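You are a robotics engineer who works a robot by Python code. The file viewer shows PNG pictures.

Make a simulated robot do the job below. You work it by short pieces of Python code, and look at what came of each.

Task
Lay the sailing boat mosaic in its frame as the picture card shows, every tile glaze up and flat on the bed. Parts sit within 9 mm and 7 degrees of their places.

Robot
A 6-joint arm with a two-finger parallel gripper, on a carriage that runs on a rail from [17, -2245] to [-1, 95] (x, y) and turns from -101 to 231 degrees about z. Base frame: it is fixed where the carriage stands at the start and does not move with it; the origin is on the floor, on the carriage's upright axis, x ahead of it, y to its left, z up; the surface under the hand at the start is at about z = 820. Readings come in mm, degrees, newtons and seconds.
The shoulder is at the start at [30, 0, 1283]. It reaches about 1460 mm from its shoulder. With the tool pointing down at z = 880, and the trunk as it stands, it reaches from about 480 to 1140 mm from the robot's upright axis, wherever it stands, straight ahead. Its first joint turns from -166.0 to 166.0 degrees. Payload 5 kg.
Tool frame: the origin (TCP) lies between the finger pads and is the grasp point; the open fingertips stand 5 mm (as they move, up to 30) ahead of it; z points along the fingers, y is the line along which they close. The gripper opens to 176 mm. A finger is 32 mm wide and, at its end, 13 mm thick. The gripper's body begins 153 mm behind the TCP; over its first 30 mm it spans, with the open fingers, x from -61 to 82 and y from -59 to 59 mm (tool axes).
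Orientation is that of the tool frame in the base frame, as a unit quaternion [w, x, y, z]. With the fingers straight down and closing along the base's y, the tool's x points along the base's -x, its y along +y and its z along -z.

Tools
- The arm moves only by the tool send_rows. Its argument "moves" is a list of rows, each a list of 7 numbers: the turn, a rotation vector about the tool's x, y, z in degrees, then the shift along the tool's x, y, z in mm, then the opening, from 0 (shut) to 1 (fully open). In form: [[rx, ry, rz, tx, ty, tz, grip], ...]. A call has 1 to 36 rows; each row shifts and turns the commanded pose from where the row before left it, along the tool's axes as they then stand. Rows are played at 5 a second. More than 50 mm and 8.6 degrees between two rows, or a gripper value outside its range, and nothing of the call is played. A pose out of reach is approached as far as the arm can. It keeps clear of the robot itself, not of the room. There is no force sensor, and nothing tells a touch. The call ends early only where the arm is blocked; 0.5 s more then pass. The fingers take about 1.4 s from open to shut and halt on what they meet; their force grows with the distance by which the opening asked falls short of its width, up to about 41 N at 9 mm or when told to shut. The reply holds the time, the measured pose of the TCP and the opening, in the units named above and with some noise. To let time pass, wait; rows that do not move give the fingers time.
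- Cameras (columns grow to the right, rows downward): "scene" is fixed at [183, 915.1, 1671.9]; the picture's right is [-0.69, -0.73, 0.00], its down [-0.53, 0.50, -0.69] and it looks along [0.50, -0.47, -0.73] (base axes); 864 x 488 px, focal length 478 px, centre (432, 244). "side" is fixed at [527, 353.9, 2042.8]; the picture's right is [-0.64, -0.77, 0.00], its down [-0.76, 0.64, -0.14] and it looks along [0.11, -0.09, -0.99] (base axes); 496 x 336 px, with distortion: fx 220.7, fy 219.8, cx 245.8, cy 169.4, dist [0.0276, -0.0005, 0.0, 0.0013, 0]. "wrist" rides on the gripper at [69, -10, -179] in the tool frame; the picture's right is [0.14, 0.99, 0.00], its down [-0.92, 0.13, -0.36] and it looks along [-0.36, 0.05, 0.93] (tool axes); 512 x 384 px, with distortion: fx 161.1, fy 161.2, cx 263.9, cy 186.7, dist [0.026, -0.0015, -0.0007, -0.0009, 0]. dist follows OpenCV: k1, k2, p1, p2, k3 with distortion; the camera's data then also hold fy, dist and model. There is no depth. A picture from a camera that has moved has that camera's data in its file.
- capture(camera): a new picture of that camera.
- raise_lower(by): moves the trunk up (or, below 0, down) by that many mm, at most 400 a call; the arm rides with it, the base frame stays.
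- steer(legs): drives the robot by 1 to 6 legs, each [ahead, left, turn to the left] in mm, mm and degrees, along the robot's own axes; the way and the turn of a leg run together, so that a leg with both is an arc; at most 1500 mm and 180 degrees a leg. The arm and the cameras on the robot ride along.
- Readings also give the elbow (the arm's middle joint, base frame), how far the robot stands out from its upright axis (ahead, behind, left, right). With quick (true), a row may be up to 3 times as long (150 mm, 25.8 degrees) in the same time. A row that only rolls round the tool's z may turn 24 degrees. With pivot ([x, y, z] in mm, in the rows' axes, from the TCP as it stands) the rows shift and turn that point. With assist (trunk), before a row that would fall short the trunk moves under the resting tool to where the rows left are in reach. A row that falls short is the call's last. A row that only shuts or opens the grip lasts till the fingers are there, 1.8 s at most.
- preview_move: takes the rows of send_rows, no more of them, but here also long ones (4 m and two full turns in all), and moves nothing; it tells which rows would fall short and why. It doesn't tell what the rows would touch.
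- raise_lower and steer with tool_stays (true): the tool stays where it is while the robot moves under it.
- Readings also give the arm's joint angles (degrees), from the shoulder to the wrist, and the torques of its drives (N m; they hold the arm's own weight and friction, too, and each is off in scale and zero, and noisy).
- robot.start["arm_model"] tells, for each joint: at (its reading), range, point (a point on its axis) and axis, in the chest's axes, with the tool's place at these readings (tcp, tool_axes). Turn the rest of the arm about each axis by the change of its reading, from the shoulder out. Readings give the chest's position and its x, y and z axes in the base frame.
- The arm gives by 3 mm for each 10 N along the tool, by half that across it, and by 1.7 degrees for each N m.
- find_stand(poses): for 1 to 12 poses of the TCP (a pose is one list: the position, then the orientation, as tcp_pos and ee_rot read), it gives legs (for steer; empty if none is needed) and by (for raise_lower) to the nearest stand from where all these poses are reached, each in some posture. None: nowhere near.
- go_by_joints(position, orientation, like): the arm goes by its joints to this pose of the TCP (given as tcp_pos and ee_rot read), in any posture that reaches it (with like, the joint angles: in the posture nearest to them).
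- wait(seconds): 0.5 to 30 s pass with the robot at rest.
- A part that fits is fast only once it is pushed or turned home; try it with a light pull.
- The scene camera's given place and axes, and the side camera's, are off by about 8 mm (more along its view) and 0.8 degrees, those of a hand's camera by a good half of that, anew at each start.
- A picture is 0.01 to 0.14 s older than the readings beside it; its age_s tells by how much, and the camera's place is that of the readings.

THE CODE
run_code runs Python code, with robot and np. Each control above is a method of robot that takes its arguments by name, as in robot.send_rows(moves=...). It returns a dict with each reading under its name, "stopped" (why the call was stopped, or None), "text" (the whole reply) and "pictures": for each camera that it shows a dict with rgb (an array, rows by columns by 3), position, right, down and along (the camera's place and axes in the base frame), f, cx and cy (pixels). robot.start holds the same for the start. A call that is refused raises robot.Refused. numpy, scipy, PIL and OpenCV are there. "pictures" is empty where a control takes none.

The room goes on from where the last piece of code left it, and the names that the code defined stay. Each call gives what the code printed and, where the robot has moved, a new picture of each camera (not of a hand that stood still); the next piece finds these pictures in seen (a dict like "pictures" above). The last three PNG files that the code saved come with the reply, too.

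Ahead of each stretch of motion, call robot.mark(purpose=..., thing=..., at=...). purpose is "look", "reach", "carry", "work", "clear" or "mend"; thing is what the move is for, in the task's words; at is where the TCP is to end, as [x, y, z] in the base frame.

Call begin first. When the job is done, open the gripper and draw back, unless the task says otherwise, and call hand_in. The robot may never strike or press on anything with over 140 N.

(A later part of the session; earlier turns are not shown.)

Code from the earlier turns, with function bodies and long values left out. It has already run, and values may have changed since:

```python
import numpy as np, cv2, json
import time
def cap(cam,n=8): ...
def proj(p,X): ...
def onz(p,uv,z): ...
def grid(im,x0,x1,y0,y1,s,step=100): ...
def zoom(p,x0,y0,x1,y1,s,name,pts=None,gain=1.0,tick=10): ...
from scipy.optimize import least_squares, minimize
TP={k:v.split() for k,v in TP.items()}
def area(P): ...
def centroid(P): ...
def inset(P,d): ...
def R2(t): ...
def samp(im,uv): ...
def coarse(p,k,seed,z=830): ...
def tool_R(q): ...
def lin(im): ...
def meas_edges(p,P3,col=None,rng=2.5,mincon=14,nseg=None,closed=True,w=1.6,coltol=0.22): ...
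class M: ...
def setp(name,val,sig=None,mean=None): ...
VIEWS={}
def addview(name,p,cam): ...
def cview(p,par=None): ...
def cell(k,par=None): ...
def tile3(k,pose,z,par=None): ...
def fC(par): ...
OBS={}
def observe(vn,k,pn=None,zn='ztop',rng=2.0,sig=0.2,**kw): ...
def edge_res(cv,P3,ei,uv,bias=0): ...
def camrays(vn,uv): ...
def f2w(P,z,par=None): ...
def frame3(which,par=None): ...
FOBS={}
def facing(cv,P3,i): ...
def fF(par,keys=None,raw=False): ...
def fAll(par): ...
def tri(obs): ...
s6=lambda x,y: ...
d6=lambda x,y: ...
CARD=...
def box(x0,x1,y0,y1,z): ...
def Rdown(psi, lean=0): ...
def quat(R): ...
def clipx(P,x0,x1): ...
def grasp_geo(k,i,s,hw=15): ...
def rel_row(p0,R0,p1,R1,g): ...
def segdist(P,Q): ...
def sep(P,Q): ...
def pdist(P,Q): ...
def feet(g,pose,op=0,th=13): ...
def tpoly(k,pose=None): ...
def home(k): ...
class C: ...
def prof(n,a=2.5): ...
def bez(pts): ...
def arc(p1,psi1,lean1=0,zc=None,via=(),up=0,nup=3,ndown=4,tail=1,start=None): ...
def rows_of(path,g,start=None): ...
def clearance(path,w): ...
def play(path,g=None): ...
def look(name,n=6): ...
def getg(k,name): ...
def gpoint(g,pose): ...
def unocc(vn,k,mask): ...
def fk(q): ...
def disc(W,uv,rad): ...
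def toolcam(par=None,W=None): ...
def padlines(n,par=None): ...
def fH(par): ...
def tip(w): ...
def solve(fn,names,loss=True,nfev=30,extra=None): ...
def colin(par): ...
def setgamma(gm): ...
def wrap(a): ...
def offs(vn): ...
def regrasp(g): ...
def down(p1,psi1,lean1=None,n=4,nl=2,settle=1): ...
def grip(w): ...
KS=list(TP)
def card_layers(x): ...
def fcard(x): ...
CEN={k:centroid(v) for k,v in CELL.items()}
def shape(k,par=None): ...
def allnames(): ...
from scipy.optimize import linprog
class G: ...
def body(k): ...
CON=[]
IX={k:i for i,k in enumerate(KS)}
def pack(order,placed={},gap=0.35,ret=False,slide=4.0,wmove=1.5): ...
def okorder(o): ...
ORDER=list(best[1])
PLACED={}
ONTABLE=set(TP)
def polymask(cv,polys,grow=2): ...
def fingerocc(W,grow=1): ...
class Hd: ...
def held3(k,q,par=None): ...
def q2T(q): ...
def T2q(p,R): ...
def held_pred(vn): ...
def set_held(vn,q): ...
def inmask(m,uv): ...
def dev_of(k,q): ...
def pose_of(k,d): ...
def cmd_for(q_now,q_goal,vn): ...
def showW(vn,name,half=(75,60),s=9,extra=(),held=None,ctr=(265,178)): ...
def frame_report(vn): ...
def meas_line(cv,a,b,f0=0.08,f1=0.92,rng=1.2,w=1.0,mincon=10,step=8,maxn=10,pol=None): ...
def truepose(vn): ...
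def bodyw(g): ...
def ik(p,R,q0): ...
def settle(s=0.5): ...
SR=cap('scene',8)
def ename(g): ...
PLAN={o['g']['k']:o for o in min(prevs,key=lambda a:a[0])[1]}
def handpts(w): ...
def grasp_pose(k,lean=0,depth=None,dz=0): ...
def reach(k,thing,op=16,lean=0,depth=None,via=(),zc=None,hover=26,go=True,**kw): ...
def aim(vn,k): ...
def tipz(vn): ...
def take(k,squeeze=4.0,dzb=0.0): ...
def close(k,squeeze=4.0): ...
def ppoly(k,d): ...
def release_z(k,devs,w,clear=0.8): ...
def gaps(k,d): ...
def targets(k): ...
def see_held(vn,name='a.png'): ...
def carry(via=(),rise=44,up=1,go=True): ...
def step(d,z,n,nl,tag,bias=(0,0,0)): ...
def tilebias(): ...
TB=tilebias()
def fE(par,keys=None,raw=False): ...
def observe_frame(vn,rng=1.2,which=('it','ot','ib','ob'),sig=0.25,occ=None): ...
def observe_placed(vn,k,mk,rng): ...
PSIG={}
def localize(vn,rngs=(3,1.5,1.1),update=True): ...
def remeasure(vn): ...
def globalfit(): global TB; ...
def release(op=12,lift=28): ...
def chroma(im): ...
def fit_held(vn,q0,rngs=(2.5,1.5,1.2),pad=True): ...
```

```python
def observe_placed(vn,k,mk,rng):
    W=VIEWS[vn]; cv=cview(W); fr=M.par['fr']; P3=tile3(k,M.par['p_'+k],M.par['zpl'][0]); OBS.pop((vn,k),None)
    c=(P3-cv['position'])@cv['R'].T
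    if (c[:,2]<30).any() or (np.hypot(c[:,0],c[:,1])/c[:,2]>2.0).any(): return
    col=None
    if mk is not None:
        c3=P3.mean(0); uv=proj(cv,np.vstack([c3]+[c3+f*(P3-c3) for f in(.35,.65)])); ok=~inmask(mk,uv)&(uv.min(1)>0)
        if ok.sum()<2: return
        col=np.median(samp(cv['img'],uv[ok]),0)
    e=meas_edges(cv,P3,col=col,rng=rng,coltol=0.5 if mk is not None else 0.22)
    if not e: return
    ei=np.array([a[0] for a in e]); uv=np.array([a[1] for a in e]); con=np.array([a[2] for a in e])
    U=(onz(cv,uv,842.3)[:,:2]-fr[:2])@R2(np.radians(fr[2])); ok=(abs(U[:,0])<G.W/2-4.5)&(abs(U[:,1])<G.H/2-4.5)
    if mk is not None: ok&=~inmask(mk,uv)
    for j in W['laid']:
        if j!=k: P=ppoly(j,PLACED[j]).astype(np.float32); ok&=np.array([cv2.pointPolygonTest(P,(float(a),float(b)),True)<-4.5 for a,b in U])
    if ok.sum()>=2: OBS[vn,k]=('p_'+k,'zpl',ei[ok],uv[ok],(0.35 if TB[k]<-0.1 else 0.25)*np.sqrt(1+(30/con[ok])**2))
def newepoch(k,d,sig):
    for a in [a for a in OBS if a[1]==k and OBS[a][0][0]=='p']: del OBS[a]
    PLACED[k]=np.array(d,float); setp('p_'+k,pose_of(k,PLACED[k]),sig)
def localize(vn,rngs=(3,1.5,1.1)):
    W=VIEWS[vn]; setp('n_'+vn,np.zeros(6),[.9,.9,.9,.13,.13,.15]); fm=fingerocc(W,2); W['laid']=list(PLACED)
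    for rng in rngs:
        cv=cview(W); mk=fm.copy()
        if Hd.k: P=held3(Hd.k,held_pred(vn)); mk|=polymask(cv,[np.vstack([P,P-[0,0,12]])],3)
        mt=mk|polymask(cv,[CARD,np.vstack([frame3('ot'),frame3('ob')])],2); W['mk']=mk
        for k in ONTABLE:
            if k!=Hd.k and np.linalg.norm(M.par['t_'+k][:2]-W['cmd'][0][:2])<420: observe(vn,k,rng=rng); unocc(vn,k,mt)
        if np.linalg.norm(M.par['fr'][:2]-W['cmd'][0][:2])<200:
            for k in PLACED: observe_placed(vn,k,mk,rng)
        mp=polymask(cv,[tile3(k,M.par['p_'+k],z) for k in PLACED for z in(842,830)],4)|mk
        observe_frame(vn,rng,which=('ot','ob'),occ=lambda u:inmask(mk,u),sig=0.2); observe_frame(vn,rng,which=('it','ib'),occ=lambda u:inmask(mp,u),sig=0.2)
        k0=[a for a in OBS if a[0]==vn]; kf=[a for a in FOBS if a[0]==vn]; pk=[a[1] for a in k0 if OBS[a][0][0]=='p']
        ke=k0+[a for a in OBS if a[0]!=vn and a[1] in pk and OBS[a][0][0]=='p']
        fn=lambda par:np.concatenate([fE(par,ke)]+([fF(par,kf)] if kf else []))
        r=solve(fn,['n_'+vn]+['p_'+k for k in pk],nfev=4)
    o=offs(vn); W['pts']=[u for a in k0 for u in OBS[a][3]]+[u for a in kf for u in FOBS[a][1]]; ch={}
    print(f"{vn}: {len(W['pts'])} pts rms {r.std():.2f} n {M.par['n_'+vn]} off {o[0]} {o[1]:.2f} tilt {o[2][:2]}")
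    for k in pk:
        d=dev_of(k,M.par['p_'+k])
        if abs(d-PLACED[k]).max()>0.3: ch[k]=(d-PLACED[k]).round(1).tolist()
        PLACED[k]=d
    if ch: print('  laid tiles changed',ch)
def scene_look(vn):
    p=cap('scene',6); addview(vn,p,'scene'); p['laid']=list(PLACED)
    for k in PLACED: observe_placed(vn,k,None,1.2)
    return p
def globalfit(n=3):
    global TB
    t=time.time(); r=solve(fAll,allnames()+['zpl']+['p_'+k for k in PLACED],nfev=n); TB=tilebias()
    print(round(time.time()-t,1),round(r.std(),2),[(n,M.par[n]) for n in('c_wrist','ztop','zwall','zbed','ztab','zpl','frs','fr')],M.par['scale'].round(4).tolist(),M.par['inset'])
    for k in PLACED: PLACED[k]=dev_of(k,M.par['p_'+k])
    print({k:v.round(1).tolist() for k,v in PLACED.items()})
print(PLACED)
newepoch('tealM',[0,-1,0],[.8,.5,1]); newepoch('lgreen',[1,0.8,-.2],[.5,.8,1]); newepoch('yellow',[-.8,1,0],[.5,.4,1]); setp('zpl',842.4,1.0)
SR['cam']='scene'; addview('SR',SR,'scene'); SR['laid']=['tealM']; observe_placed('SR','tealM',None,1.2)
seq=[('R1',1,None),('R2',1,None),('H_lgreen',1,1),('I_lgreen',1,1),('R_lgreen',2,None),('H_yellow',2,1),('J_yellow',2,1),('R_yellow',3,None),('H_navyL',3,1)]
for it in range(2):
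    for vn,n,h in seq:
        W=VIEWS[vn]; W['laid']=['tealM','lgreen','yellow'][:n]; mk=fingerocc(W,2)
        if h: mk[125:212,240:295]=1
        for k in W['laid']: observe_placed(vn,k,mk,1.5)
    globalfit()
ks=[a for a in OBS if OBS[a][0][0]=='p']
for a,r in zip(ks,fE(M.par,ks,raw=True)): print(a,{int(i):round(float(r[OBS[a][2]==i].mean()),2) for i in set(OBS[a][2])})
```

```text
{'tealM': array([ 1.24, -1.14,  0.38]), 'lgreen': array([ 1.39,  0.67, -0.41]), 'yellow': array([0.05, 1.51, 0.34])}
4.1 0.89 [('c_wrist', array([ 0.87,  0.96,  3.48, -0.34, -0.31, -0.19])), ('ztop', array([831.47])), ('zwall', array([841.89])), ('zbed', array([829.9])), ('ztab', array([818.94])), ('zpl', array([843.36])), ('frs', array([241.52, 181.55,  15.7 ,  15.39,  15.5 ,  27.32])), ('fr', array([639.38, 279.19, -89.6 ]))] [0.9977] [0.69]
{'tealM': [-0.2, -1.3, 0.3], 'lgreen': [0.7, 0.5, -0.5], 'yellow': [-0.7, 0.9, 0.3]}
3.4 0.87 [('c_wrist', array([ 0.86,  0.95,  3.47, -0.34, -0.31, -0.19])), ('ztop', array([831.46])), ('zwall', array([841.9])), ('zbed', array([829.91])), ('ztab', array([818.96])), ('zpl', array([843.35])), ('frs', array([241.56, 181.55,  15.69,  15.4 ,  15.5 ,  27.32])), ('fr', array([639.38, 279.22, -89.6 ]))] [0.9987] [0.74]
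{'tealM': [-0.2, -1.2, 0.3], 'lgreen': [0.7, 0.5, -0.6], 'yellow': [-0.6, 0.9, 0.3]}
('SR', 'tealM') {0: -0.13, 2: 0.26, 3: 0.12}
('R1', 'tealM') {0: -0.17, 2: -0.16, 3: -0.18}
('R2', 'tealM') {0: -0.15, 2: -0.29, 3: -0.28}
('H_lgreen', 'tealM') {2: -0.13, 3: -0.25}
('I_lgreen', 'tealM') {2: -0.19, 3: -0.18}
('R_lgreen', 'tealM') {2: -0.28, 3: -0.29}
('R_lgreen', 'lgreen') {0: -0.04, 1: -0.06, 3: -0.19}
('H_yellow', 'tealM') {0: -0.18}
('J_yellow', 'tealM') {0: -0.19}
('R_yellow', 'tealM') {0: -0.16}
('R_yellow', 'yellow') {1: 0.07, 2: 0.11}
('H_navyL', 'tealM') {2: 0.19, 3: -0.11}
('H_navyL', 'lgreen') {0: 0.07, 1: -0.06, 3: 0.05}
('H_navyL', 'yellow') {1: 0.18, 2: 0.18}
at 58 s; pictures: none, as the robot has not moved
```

```python
ZC=844.3; ZT=843.4
def release_z(k,devs,w,clear=0.8):
    z=ZT+0.9; fr=M.par['fr']; Rt_=Hd.R.T
    for d in devs:
        pose=pose_of(k,d); a,Ra=q2T([*pose,0,0,0]); R=Ra@Rt_; p=a-R@Hd.p
        if C.lean==0: R=Rdown(np.degrees(np.arctan2(R[1,1],R[0,1]))-90); p[2]=Hd.p[2]
        pts=np.array([(x,sg*(w/2+y),tip(w)) for x in np.linspace(-16,16,9) for y in np.linspace(0,19,8) for sg in(-1,1)])@R.T+p
        uv=(pts[:,:2]-fr[:2])@R2(np.radians(fr[2]))
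        ob=(abs(uv[:,0])>G.W/2-2)|(abs(uv[:,1])>G.H/2-2)
        for j,dj in PLACED.items():
            P=ppoly(j,dj).astype(np.float32); ob|=np.array([cv2.pointPolygonTest(P,(float(u),float(v)),True)>-2 for u,v in uv])
        z=max(z,(np.where(ob,ZC+clear,831.4+1.5)-pts[:,2]).max())
    return z
def laidpolys(): return [tile3(j,M.par['p_'+j],M.par['zpl'][0]) for j in PLACED]
def see_held(vn,name='a.png'):
    k=Hd.k; look(vn); localize(vn); q0=held_pred(vn); q=fit_held(vn,q0); Hd.q=q; Hd.vn=vn
    d=dev_of(k,q); print('  slip',q[:3]-q0[:3],Hd.info); set_held(vn,q)
    print('  dev',d,'gaps',gaps(k,d),'top z',round(q[3],2),'release z',round(Hd.z,2))
    showW(vn,name,half=(60,50),s=7,held=q,extra=laidpolys()); return d
def carry(via=(),rise=46,up=1,go=True):
    k=Hd.k; targets(k); w=C.r['grip_width']; Hd.z=release_z(k,[Hd.d,Hd.e],w); print('release z',Hd.z)
    zh=max(ZT+12+5.5,Hd.z+6)
    p1,ps1=cmd_for(Hd.q,[*pose_of(k,Hd.e),zh],Hd.vn); o=offs(Hd.vn); p1=p1+o[0]-C.offF
    ps1=PLAN[k]['psi2']+wrap(ps1-PLAN[k]['psi2'])
    pa=arc(p1,ps1,C.lean,zc=C.p[2]+rise,via=via,up=up,nup=4,ndown=5); pa.append(pa[-1]); cl=clearance(pa,w); print(cl)
    if not go: return pa
    assert min(cl['card'],cl['wall'])>8 and max(map(abs,cl['j7']))<165
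    robot.mark(purpose='carry',thing=C.thing,at=(p1-[0,0,zh-Hd.z]).round().tolist())
    play(pa); see_held('H_'+k)
def release(op=12,lift=28):
    k=Hd.k; q=Hd.q.copy(); w=C.r['grip_width']; d=dev_of(k,q)
    robot.mark(purpose='clear',thing=C.thing,at=(C.p+[0,0,lift]).round().tolist())
    pa=[(C.p+[0,0,z],C.psi,C.lean) for z in(0.15,0.3,0.8)]+[(C.p+[0,0,1+(lift-1)*a],C.psi,C.lean) for a in prof(3,1.5)]; pa.append(pa[-1])
    play(pa,(w+op)/176)
    for j,v in gaps(k,d).items():
        if j in PLACED and v<1.0: newepoch(j,PLACED[j],[.5,.5,.8])
    Hd.k=None; newepoch(k,d,[.6,.6,1.0]); vn='R_'+k; look(vn); localize(vn)
    print(k,'lies at',PLACED[k],gaps(k,PLACED[k]),'sd',M.sd.get('p_'+k))
    showW(vn,'b.png',half=(70,55),s=7,extra=laidpolys(),ctr=(265,168))
remeasure('H_navyL'); targets('navyL'); Hd.z=release_z('navyL',[Hd.d,Hd.e],41.4)
dd=step(Hd.e,Hd.z,3,2,'I',bias=(0,0,0.5))
```

```text
H_navyL: 101 pts rms 0.87 n [-0.12  0.3   0.79 -0.01  0.05 -0.02] off [ 3.78 -1.51 -1.18] 0.27 tilt [-0.09  0.17]
dev [1.97 4.23 0.02] {'tealM': 1.0, 'L': 3.1, 'B': 5.4} 859.0165756563796
entry clearances {'navyL': 2.0, 'cream': 2.8, 'skyR': 2.8, 'tealR': 1.8, 'skyTL': 2.8, 'navyM': 1.8, 'black': 2.8, 'skypar': 2.8, 'dgreen': 2.8, 'brown': 2.8, 'skypent': 2.2, 'white': 2.7, 'skyL': 2.2, 'orange': 2.6, 'red': 2.8, 'skytri': 2.8, 'skyslim': 2.2}
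final [ 0.88  0.32 -0.  ] {'tealM': 0.5, 'L': 2.0, 'B': 1.5} entry [0.88 4.32 0.  ] {'tealM': 2.0, 'L': 2.0, 'B': 5.5} pushes {'lgreen': [0.0, 0.9, 0.6]}
step [ 0.07  1.09 -8.33] -0.04
t 59.3 cmd [570.5  369.4  876.78] psi -89.9 err [ 1.8  -2.2  -0.08] rot [-0.08  0.08  0.24] grip 41.4 (asked 35.5) tq [0.11, -72.54, 0.62, -3.79, -0.42, 0.49, 0.43]
I_navyL: 88 pts rms 0.86 n [-0.47 -1.28  0.52 -0.01 -0.01 -0.04] off [ 4.22 -2.38 -0.93] 0.33 tilt [-0.03  0.09]
  slip [0.02 0.01 0.05] held 23 pts, edges [0.14, -0.21, 0.19, -0.24] bias [0.05 0.42] rms 0.44 pad [ 0.21 -0.09]
  dev [1.74 4.76 0.05] gaps {'tealM': 1.5, 'L': 2.9, 'B': 5.9} top z 850.93 release z 850.18
missed by [0.86 0.45 0.05] 0.75
at 59 s; pictures: scene, wrist, side, a.png
```

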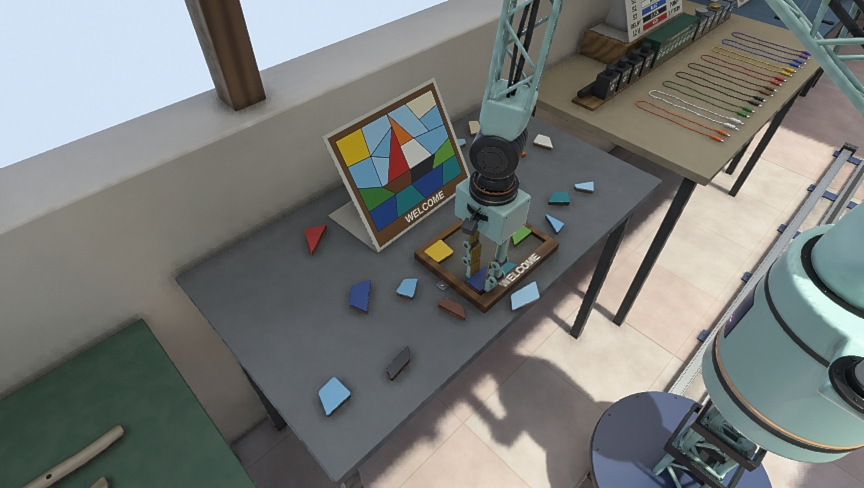

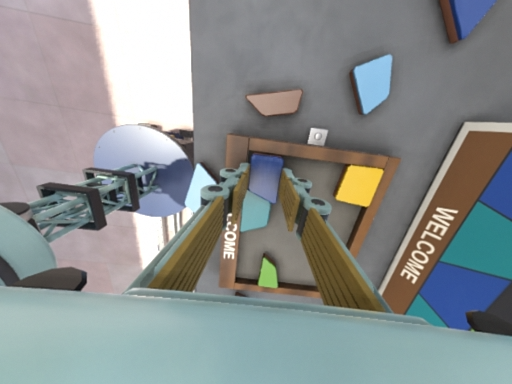

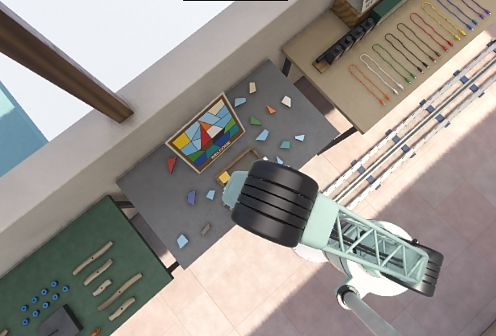

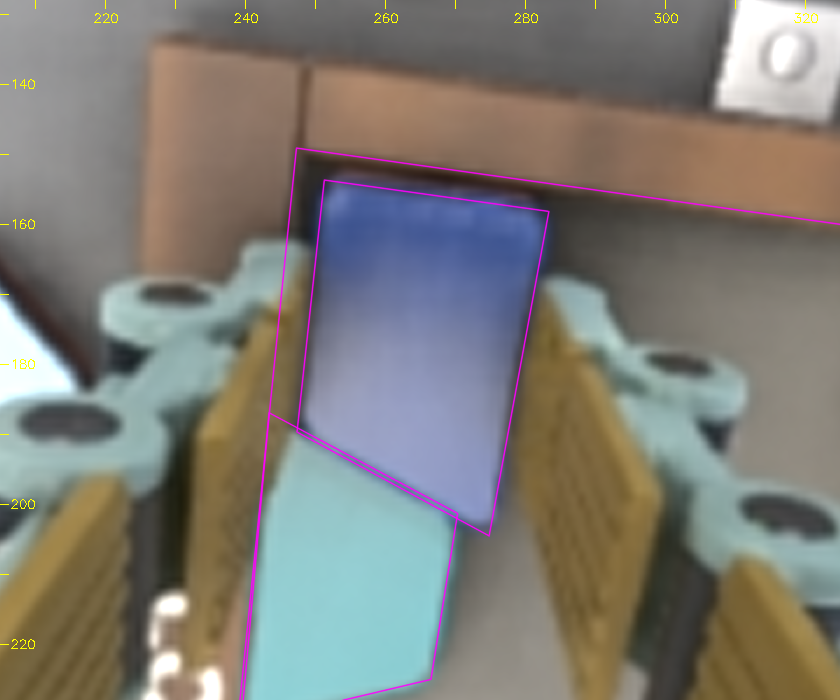

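```python
def pack(order,placed={},gap=0.35,ret=False,slide=5.0,wmove=1.5,inside=None):
    rk={k:i for i,k in enumerate(order)}; nv=260; A=[];B=[]
    def row(): return np.zeros(nv)
    def mv(k,X,nn):
        r=row(); rr=X-CEN[k]; r[3*IX[k]:3*IX[k]+3]=[nn[0],nn[1],(-rr[1]*nn[0]+rr[0]*nn[1])/30]; return r
    x0=row()
    for k in placed: x0[3*IX[k]:3*IX[k]+3]=placed[k]
    for a,b,nn,p,q in CON:
        for X in(p,q):
            if b is None: g0=G.ins+(G.W/2-120*G.sc if abs(nn[0])>.5 else G.H/2-90*G.sc); r=mv(a,X,nn); late,sg,early=a,1,None
            else: g0=2*G.ins; r=mv(a,X,nn)-mv(b,X,nn); late,sg,early=(a,1,b) if rk[a]>rk[b] else (b,-1,a)
            if late in placed: A.append(r);B.append(max(g0,r@x0)); continue
            A.append(r);B.append(g0-gap)
            if late==inside: continue
            r=r.copy(); i=IX[late]; r[60+2*i:62+2*i]=sg*nn; r[100+i]=r[120+i]=r[140+i]=1
            if early in placed and late==[k for k in order if k not in placed][0]:   # the next tile meets the laid ones where they lie now
                j=3*IX[early]; g0=g0-r[j:j+3]@x0[j:j+3]; r[j:j+3]=0
            A.append(r);B.append(g0)
    for i in range(100):
        for sg in(1,-1): r=row(); r[i]=sg; r[160+i]=-1; A.append(r);B.append(sg*x0[i])
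    c=row(); bd=[(-5,5),(-5,5),(-1.2,1.2)]*20+[(-slide,slide)]*40+[(-3,1.5)]*20+[(0,.7)]*20+[(0,.6)]*20+[(0,None)]*100
    for k in KS:
        i=IX[k]
        if k in placed: c[160+3*i:163+3*i]=wmove; bd[3*i:3*i+3]=[(None,None)]*3
        else: c[100+i]=-10;c[120+i]=-3;c[140+i]=-0.5; c[160+3*i:163+3*i]=[.02,.02,.25]
        c[220+2*i:222+2*i]=0.04
    res=linprog(c,A_ub=np.array(A),b_ub=np.array(B),bounds=bd,method='highs')
    if res.status: return (1e9,None) if ret else 1e9
    x=res.x
    if ret: return res.fun,{k:(x[3*IX[k]:3*IX[k]+3],x[60+2*IX[k]:62+2*IX[k]],x[100+IX[k]]+x[120+IX[k]]+x[140+IX[k]]) for k in KS}
    return res.fun
def final(k,wmove=1.5):
    f,PL=pack(ORDER,PLACED,ret=True,inside=k,wmove=wmove); Hd.d=PL[k][0].copy()
    print('entry clearances',{j:round(float(PL[j][2]),1) for j in ORDER if j not in PLACED and j!=k})
    print('final',Hd.d,gaps(k,Hd.d),'pushes',{j:(PL[j][0]-PLACED[j]).round(1).tolist() for j in PLACED if abs(PL[j][0]-PLACED[j]).max()>0.15})
final('navyL')
dd=step(np.array([-0.4,-1.7,0]),Hd.z+0.3,3,3,'J')
```

```text
entry clearances {'cream': 2.8, 'skyR': 2.8, 'tealR': 2.1, 'skyTL': 2.8, 'navyM': 2.1, 'black': 2.8, 'skypar': 2.8, 'dgreen': 2.8, 'brown': 2.8, 'skypent': 2.2, 'white': 2.8, 'skyL': 2.8, 'orange': 2.5, 'red': 2.8, 'skytri': 2.8, 'skyslim': 2.2}
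final [-0.  -0.8 -0. ] {'tealM': 0.9, 'L': 1.2, 'B': 0.3} pushes {'lgreen': [0.0, 1.5, 0.6]}
step [-6.48  2.1  -0.45] -0.1
t 60.1 cmd [564.02 371.5  876.33] psi -90.0 err [ 3.98 -1.6  -1.23] rot [ 0.16 -0.32  0.17] grip 41.4 (asked 35.5) tq [-4.8, -69.03, 0.0, 0.03, 0.11, 1.79, 0.13]
J_navyL: 92 pts rms 0.78 n [-0.49 -0.36 -0.1  -0.08 -0.06 -0.08] off [ 4.8  -1.96 -1.81] 0.25 tilt [-0.01 -0.38]
  slip [0.16 0.46 0.1 ] held 23 pts, edges [0.01, -0.07, 0.16, -0.12] bias [-0.46  0.48] rms 0.28 pad [ 0.04 -0.19]
  dev [-1.28 -1.    0.01] gaps {'tealM': 2.0, 'L': -0.1, 'B': 0.1} top z 849.61 release z 850.18
missed by [-0.88  0.7   0.01] -0.88
at 60 s; pictures: scene, wrist, side, a.png
```

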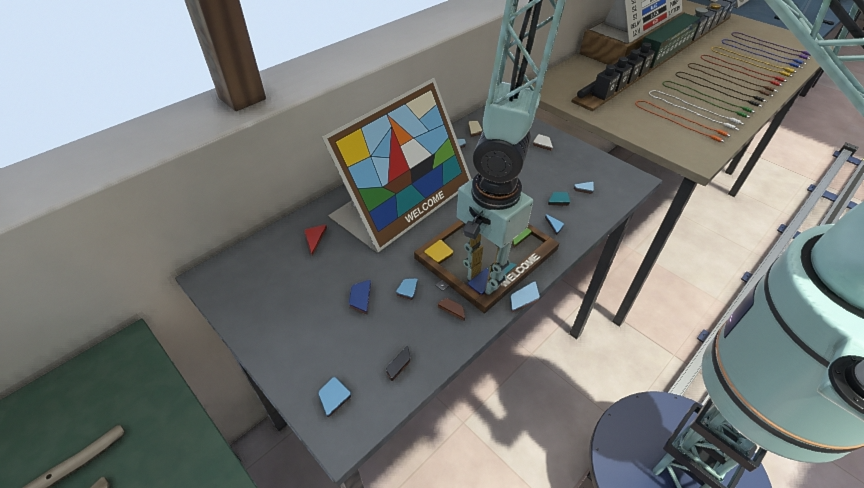

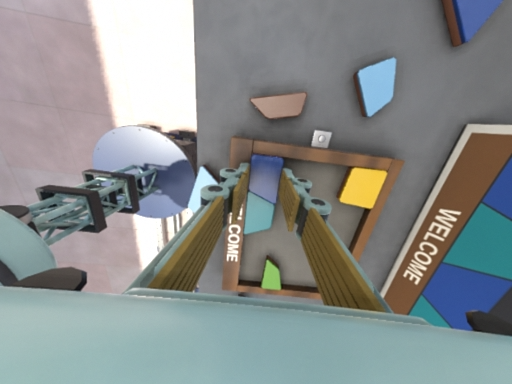

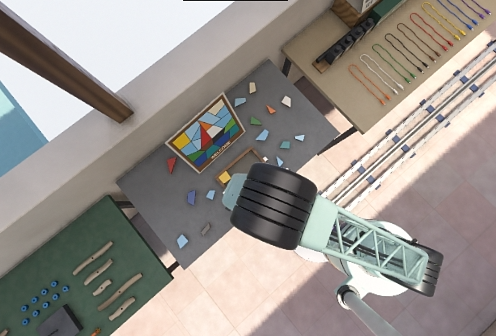

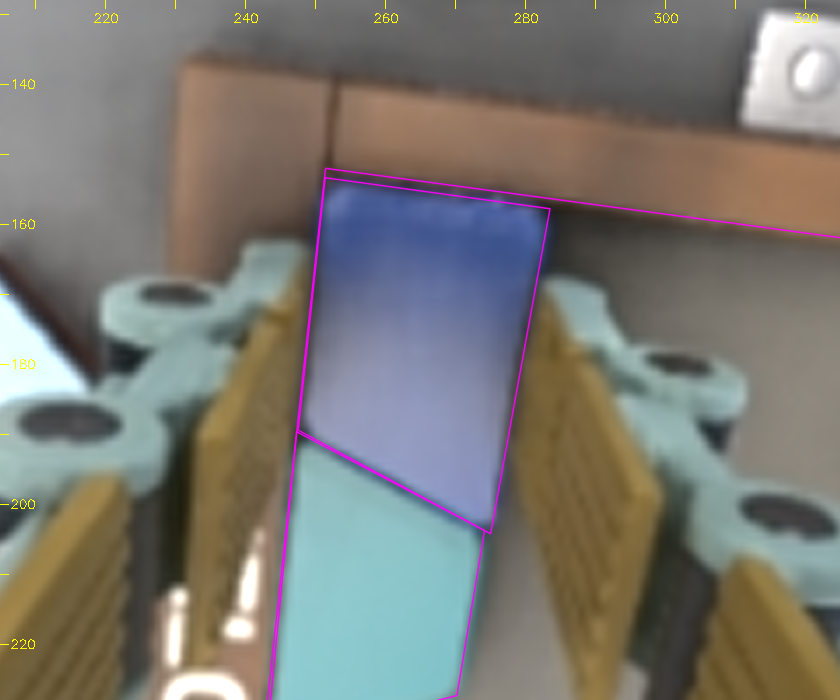

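```python
release()
C.off=np.array([3,-1,-0.8]); reach('cream','cream cloud tile',via=[(690,-130)])
```

```text
t 62.1 cmd [564.02 371.5  904.33] psi -90.0 err [ 1.68 -2.   -1.53] rot [ 0.08 -0.24  0.17] grip 53.2 (asked 53.4) tq [-0.93, -67.35, 0.45, -4.28, -0.45, 0.19, 0.42]
R_navyL: 120 pts rms 0.73 n [-0.28 -0.43 -0.93 -0.02  0.03 -0.05] off [ 4.52 -2.05 -1.23] 0.28 tilt [-0.03 -0.33]
navyL lies at [-1.28 -0.7  -0.13] {'tealM': 2.0, 'L': -0.2, 'B': 0.4} sd [0.24 0.6  0.65]
{'card': 106, 'wall': 40, 'table2': 262, 'j7': (30, 117), 'rows': 19} at the grasp {'card': 114, 'wall': 40, 'table2': 257, 'j7': (30, 30), 'rows': 1}
t 66.3 cmd [995.3  -81.19 883.65] psi -40.4 err [ 4.9   0.79 -0.25] rot [0.   0.   0.39] grip 53.2 (asked 53.4) tq [-1.0, -98.64, -0.56, -15.76, -0.32, 0.2, 0.28]
A_cream: 76 pts rms 1.10 n [ 0.19 -0.86  0.04 -0.06  0.04  0.07] off [ 6.37  0.01 -0.78] 0.41 tilt [ 0.12 -0.12]
tile moved by [-0.08  0.03  0.05] res [ 0.4  0.4  0.1  0.4  0.2  0.2  0.3  0.4  0.2  0.1  0.1  0.1  0.1  0.   0.1 -0.  -0.   0. ] off (array([ 6.36,  0.01, -0.81]), np.float64(0.40981287188358806))
at 66 s; pictures: scene, wrist, side, b.png, a.png
```

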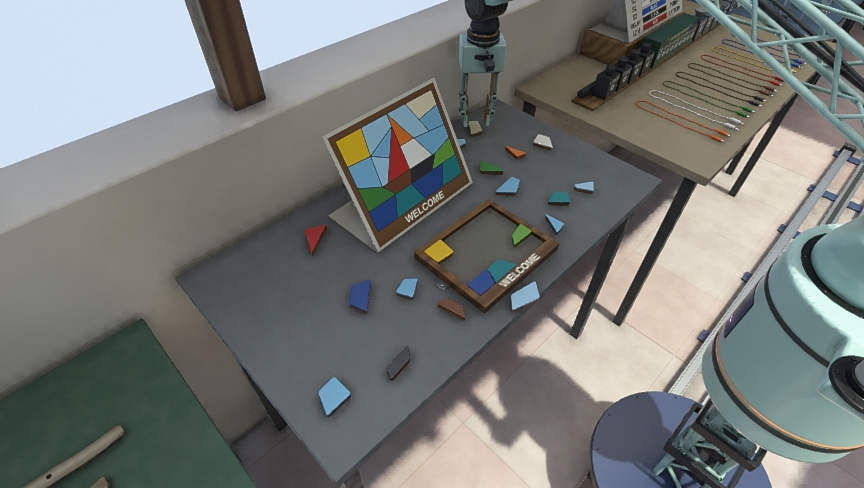

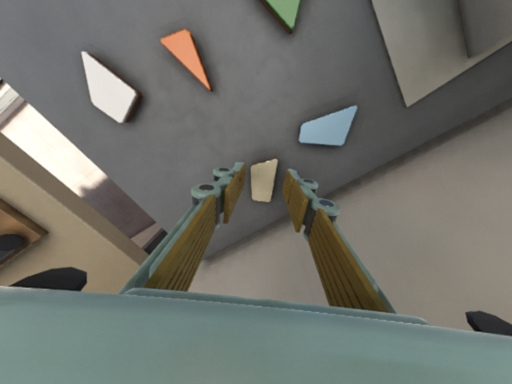

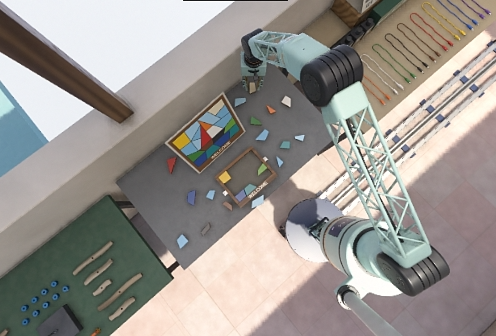

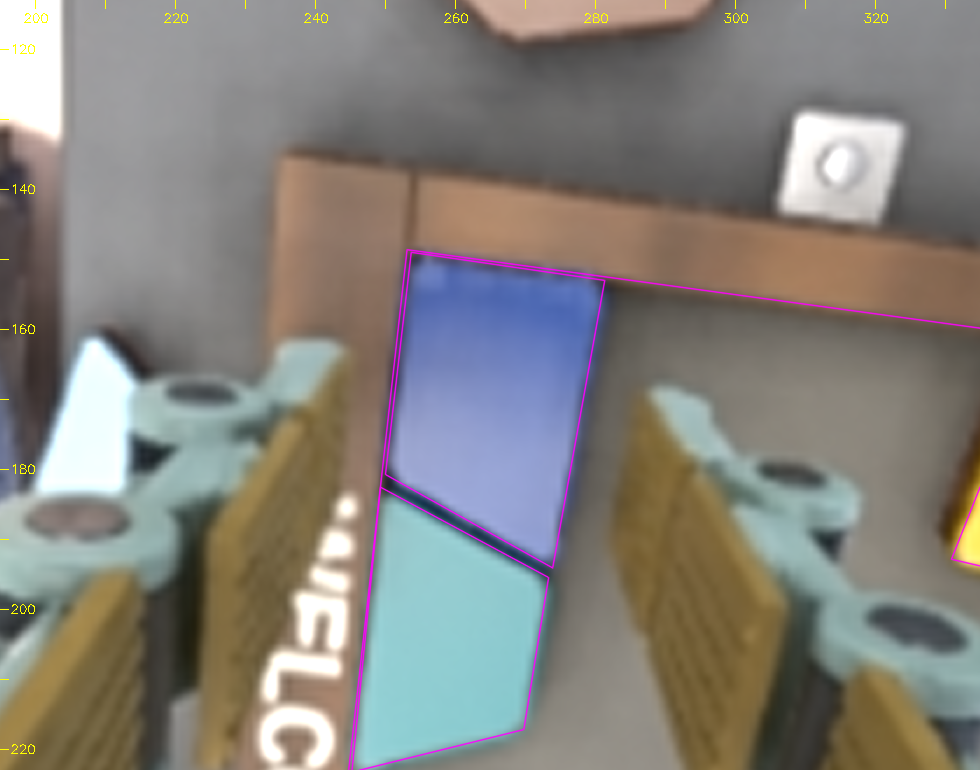

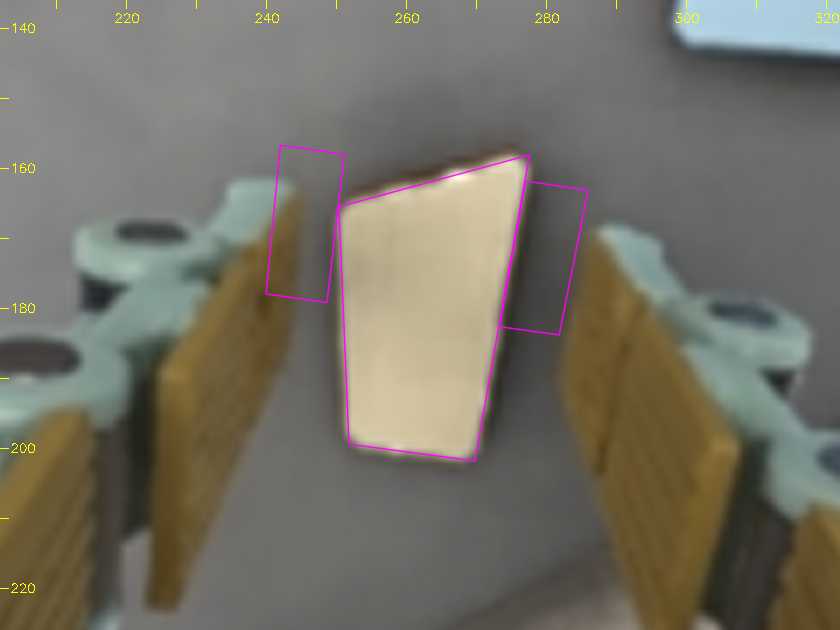

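```python
C.p=C.p+[6.4,0.2,-0.9]; C.psi+=0.33; VIEWS['A_cream']['cmd']=(C.p.copy(),C.psi,0); C.off=np.zeros(3); C.offF=np.zeros(3)
def take(k,squeeze=4.5,dzb=0.5,doclose=True):
    g=PLAN[k]['g']; vn='A_'+k; dp,dps,_=offs(vn); p1,ps=grasp_pose(k,C.lean,C.depth); p1=p1-dp+[0,0,dzb]
    robot.mark(purpose='reach',thing=C.thing,at=p1.round().tolist())
    play(down(p1,ps-dps,n=4,nl=2)); vn='B_'+k; look(vn); localize(vn,(2,1.1))
    p,R,pst=truepose(vn); want,psw=grasp_pose(k,C.lean,C.depth); e=p-want
    print('at the grasp: error (tool axes)',e@R,'yaw',round(wrap(pst-psw),2),'depth',round(C.depth-e[2],2))
    if e[2]>1.5 or e[2]<-2.0 or abs((e@R)[0])>3.5:
        print('correcting'); play(down(C.p-e*0.9,C.psi,n=1,nl=1)); look(vn); localize(vn,(2,1.1)); p,R,pst=truepose(vn); print('depth',round(C.depth-(p-want)[2],2))
    if doclose: close(k,squeeze)
scene_look('S_4'); globalfit()
take('cream')
carry(via=[(760,-80)])
```

```text
7.9 0.88 [('c_wrist', array([ 0.82,  0.83,  3.51, -0.36, -0.3 , -0.2 ])), ('ztop', array([831.35])), ('zwall', array([841.82])), ('zbed', array([829.83])), ('ztab', array([818.87])), ('zpl', array([843.48])), ('frs', array([241.54, 181.5 ,  15.68,  15.42,  15.5 ,  27.32])), ('fr', array([639.36, 279.19, -89.59]))] [1.0036] [0.88]
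{'tealM': [-0.1, -1.2, 0.3], 'lgreen': [0.5, 0.4, -0.5], 'yellow': [-0.6, 0.8, 0.3], 'navyL': [-1.3, -0.5, -0.1]}
t 67.4 cmd [998.15 -81.98 857.  ] psi -40.4 err [-1.25  0.68  1.1 ] rot [ 0.04  0.11 -0.11] grip 53.2 (asked 53.4) tq [-0.21, -97.82, 0.64, -13.76, -0.35, 0.24, 0.16]
B_cream: 73 pts rms 0.71 n [-0.62  0.1   0.85  0.    0.14  0.  ] off [ 0.48 -0.12  0.77] -0.11 tilt [ 0.07 -0.07]
at the grasp: error (tool axes) [-0.13  0.22 -1.03] yaw -0.17 depth 3.47
t 68.5 cmd [998.15 -81.98 857.  ] psi -40.4 err [-1.45  0.68  0.7 ] rot [ 0.04  0.11 -0.11] grip 36.8 (asked 32.1) tq [-1.02, -99.6, -0.01, -14.36, -0.5, 0.2, 0.42]
width model 37.6 read 36.8
shifted by [-0.23 -0.24 -0.18] held 13 pts, edges [0.04, -0.06, 0.06, -0.11] bias [0.33 0.3 ] rms 0.08 pad [-0.13  0.02] depth 3.73
entry clearances {'cream': 2.8, 'skyR': 2.8, 'tealR': 2.1, 'skyTL': 2.8, 'navyM': 2.1, 'black': 2.8, 'skypar': 2.8, 'dgreen': 2.8, 'brown': 2.8, 'skypent': 2.2, 'white': 2.8, 'skyL': 2.7, 'orange': 2.5, 'red': 2.8, 'skytri': 2.8, 'skyslim': 2.2}
final [ 0.8  0.8 -0. ] {'R': 0.3, 'T': 0.3} entry [-1.65 -1.65  0.  ] {'R': 2.8, 'T': 2.8} pushes {'lgreen': [0.0, 1.6, 0.5]}
release z 848.8161651566379
{'card': 65, 'wall': 37, 'table2': 264, 'j7': (30, 99), 'rows': 16}
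t 71.8 cmd [709.44 210.79 887.04] psi -89.5 err [-1.74  2.11  0.46] rot [0.24 0.08 0.27] grip 36.8 (asked 32.1) tq [-1.37, -76.35, 0.66, -6.25, -0.38, 0.31, 0.31]
H_cream: 118 pts rms 0.67 n [ 0.56 -0.11  0.99 -0.18  0.14 -0.15] off [-0.12  1.16  0.88] 0.23 tilt [0.01 0.  ]
  slip [0.01 0.09 0.07] held 14 pts, edges [0.09, -0.17, 0.16, -0.27] bias [0.32 0.3 ] rms 0.19 pad [-0.14 -0.05]
  dev [-2.96 -1.66  0.21] gaps {'R': 4.0, 'T': 2.6} top z 861.76 release z 848.82
at 72 s; pictures: scene, wrist, side, a.png
```

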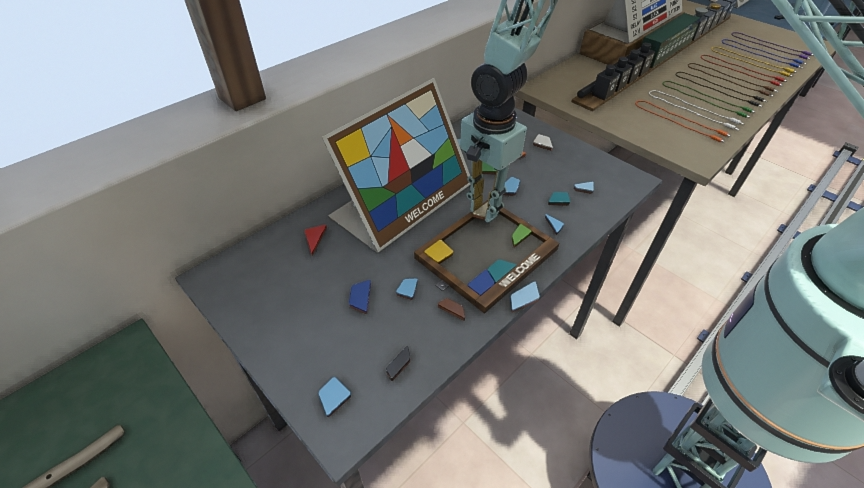

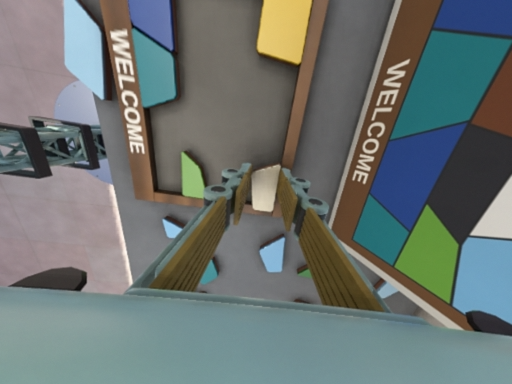

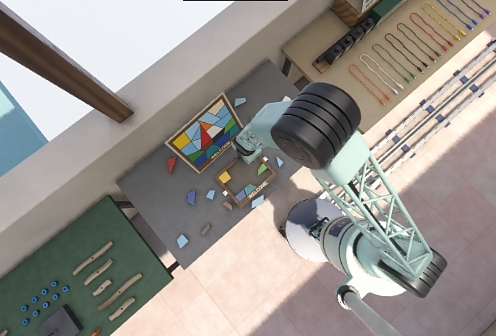

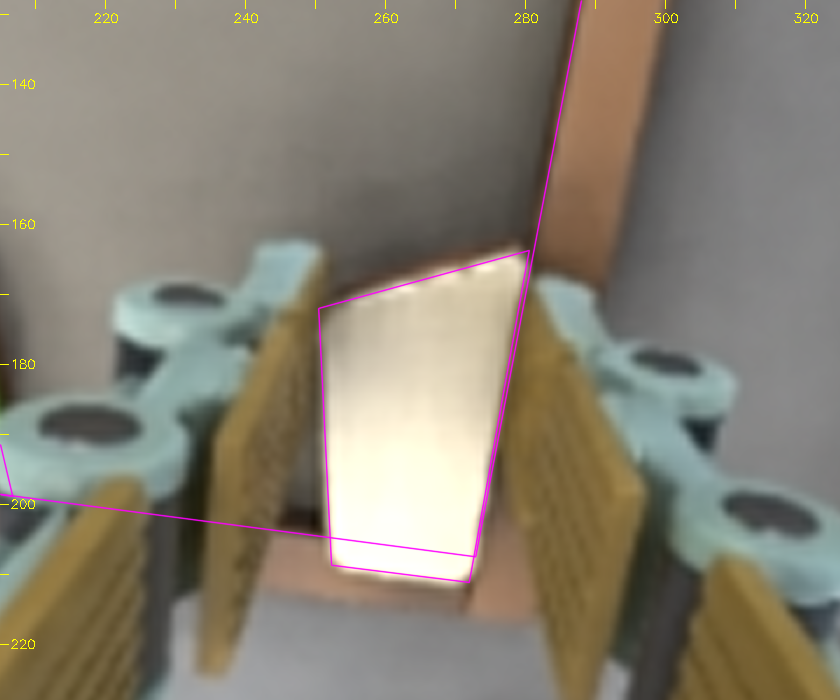

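```python
setp('scale',1.0,1e-4); M.par['inset'][:]=0.78
def slide(over=0.8,d=None,n=None):
    k=Hd.k
    if d is None: final(k); d=Hd.d.copy()
    d=np.array(d,float); cur=dev_of(k,Hd.q); v=d[:2]-cur[:2]; L=np.linalg.norm(v)
    dd=d+np.r_[v/max(L,1e-6)*over,0]
    n=n or (2 if L<5 else 3)
    return step(dd,max(Hd.z,min(Hd.q[3],Hd.z+0.4)),n,n,'J')
dd=step(Hd.e,Hd.z,3,2,'I',bias=(0,0,0.5))
assert abs(Hd.q[3]-Hd.z)<2.5
dd=slide(1.2)
```

```text
step [  0.13  -1.29 -12.45] -0.4
t 73.0 cmd [709.57 209.5  874.59] psi -89.9 err [-1.77  1.7  -0.79] rot [-0.08 -0.24  0.03] grip 36.8 (asked 32.1) tq [-0.77, -78.73, 0.48, -5.75, 0.07, 0.21, 0.05]
I_cream: 115 pts rms 0.68 n [-0.05 -0.68  0.57 -0.05  0.09 -0.06] off [ 0.65  1.23 -1.07] 0.16 tilt [-0.21 -0.26]
  slip [ 0.   -0.04  0.01] held 14 pts, edges [0.09, -0.16, 0.15, -0.27] bias [0.29 0.3 ] rms 0.19 pad [-0.14 -0.06]
  dev [-1.69 -0.91 -0.04] gaps {'R': 2.8, 'T': 2.0} top z 847.44 release z 848.82
missed by [-0.04  0.74 -0.04] -1.37
entry clearances {'skyR': 2.8, 'tealR': 2.0, 'skyTL': 2.8, 'navyM': 2.0, 'black': 2.8, 'skypar': 2.8, 'dgreen': 2.8, 'brown': 2.8, 'skypent': 2.2, 'white': 2.8, 'skyL': 2.6, 'orange': 2.5, 'red': 2.8, 'skytri': 2.8, 'skyslim': 2.2}
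final [ 0.8  0.8 -0. ] {'R': 0.3, 'T': 0.3} pushes {'lgreen': [0.0, 1.4, 0.6]}
step [ 2.4  -3.46  1.37] 0.07
t 73.7 cmd [711.97 206.04 875.97] psi -89.8 err [-1.97  3.56  0.03] rot [ 0.16  0.   -0.04] grip 36.8 (asked 32.1) tq [0.85, -76.12, 1.67, -6.8, -1.34, -0.05, 0.57]
J_cream: 115 pts rms 0.69 n [-0.81 -0.19 -0.47 -0.13  0.04  0.05] off [-0.12  2.29 -0.23] 0.05 tilt [-0.05 -0.1 ]
  slip [-0.01  0.02 -0.05] held 14 pts, edges [0.08, -0.15, 0.13, -0.25] bias [0.27 0.3 ] rms 0.16 pad [-0.13 -0.01]
  dev [ 0.71  0.69 -0.08] gaps {'R': 0.4, 'T': 0.4} top z 849.6 release z 848.82
missed by [-1.08 -0.79 -0.08] 0.79
at 74 s; pictures: scene, wrist, side, a.png
```

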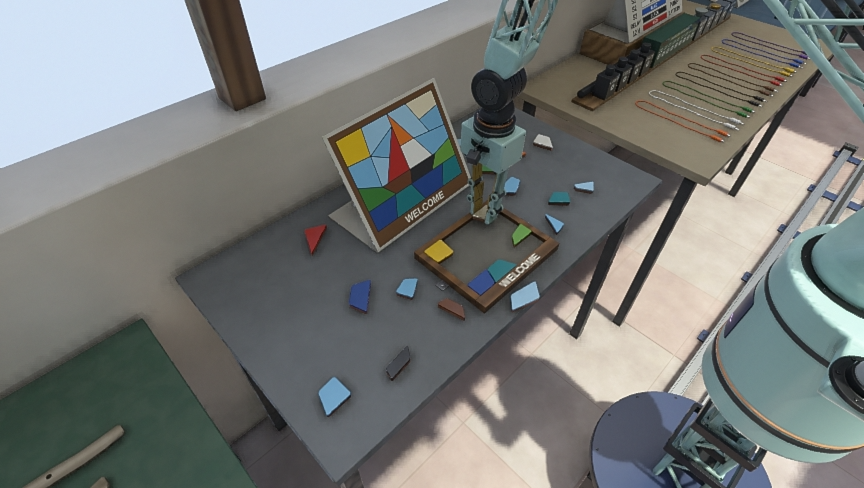

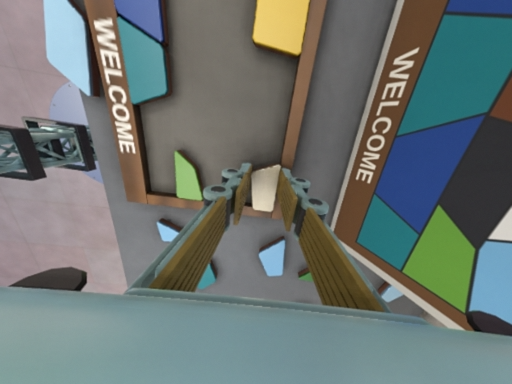

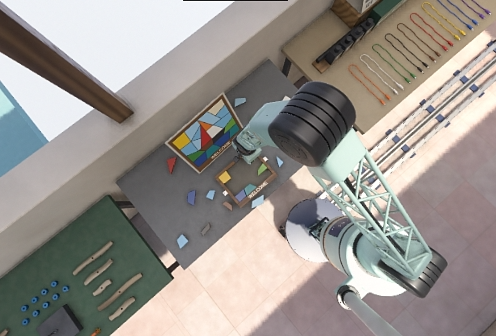

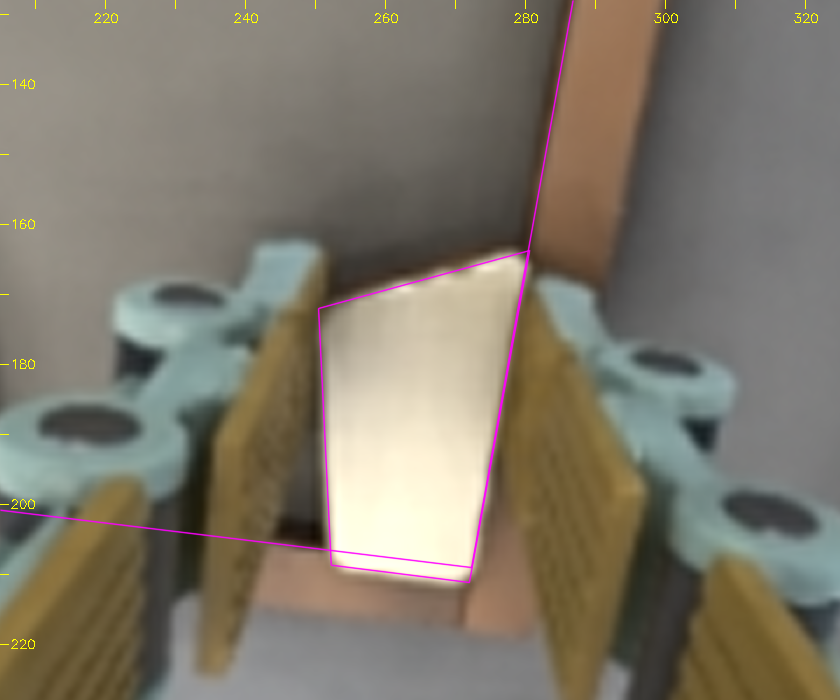

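```python
release()
def reorder(T=30,seed=0,fix=0):
    global ORDER
    done=[k for k in ORDER if k in PLACED]; rest=[k for k in ORDER if k not in PLACED]; rg=np.random.default_rng(seed)
    ev=lambda o:pack(done+o,PLACED,wmove=50)
    best=cur=(ev(rest),rest); f0=best[0]; t=time.time()
    while time.time()-t<T:
        o=list(cur[1]); k=o.pop(rg.integers(fix,len(o))); o.insert(rg.integers(fix,len(o)+1),k); f=ev(o)
        if f<cur[0]+0.15*rg.exponential(): cur=(f,o)
        if f<best[0]-0.05: best=(f,o)
    for o in(rest,best[1]):
        f,s=pack(done+o,PLACED,wmove=50,ret=True); print(round(f,1),{k:round(float(s[k][2]),1) for k in o})
    return done+best[1]
NEW=reorder()
```

```text
t 75.6 cmd [711.97 206.04 903.97] psi -89.8 err [-1.17  0.46 -1.17] rot [ 0.   -0.16 -0.04] grip 49.3 (asked 48.8) tq [0.06, -74.84, -0.05, -7.1, -0.37, 0.17, 0.17]
R_cream: 130 pts rms 0.66 n [ 0.34  0.76  0.31 -0.16  0.06 -0.06] off [-0.11  0.62 -0.74] 0.03 tilt [-0.15 -0.38]
  laid tiles changed {'cream': [-0.9, -0.7, 0.3]}
cream lies at [-0.23  0.03  0.2 ] {'R': 1.3, 'T': 0.9} sd [0.17 0.21 0.5 ]
-246.3 {'skyR': 2.8, 'tealR': 1.0, 'skyTL': 2.8, 'navyM': 1.5, 'black': 2.8, 'skypar': 2.8, 'dgreen': 2.8, 'brown': 2.8, 'skypent': 2.2, 'white': 2.8, 'skyL': 2.6, 'orange': 2.0, 'red': 2.8, 'skytri': 2.8, 'skyslim': 2.7}
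-247.3 {'navyM': 1.5, 'skyR': 2.8, 'dgreen': 2.8, 'black': 2.8, 'skypar': 2.8, 'brown': 2.8, 'skypent': 2.2, 'skyL': 2.6, 'white': 2.8, 'orange': 2.8, 'red': 2.8, 'tealR': 1.0, 'skyslim': 2.8, 'skytri': 2.8, 'skyTL': 2.2}
at 76 s; pictures: scene, wrist, side, b.png
```

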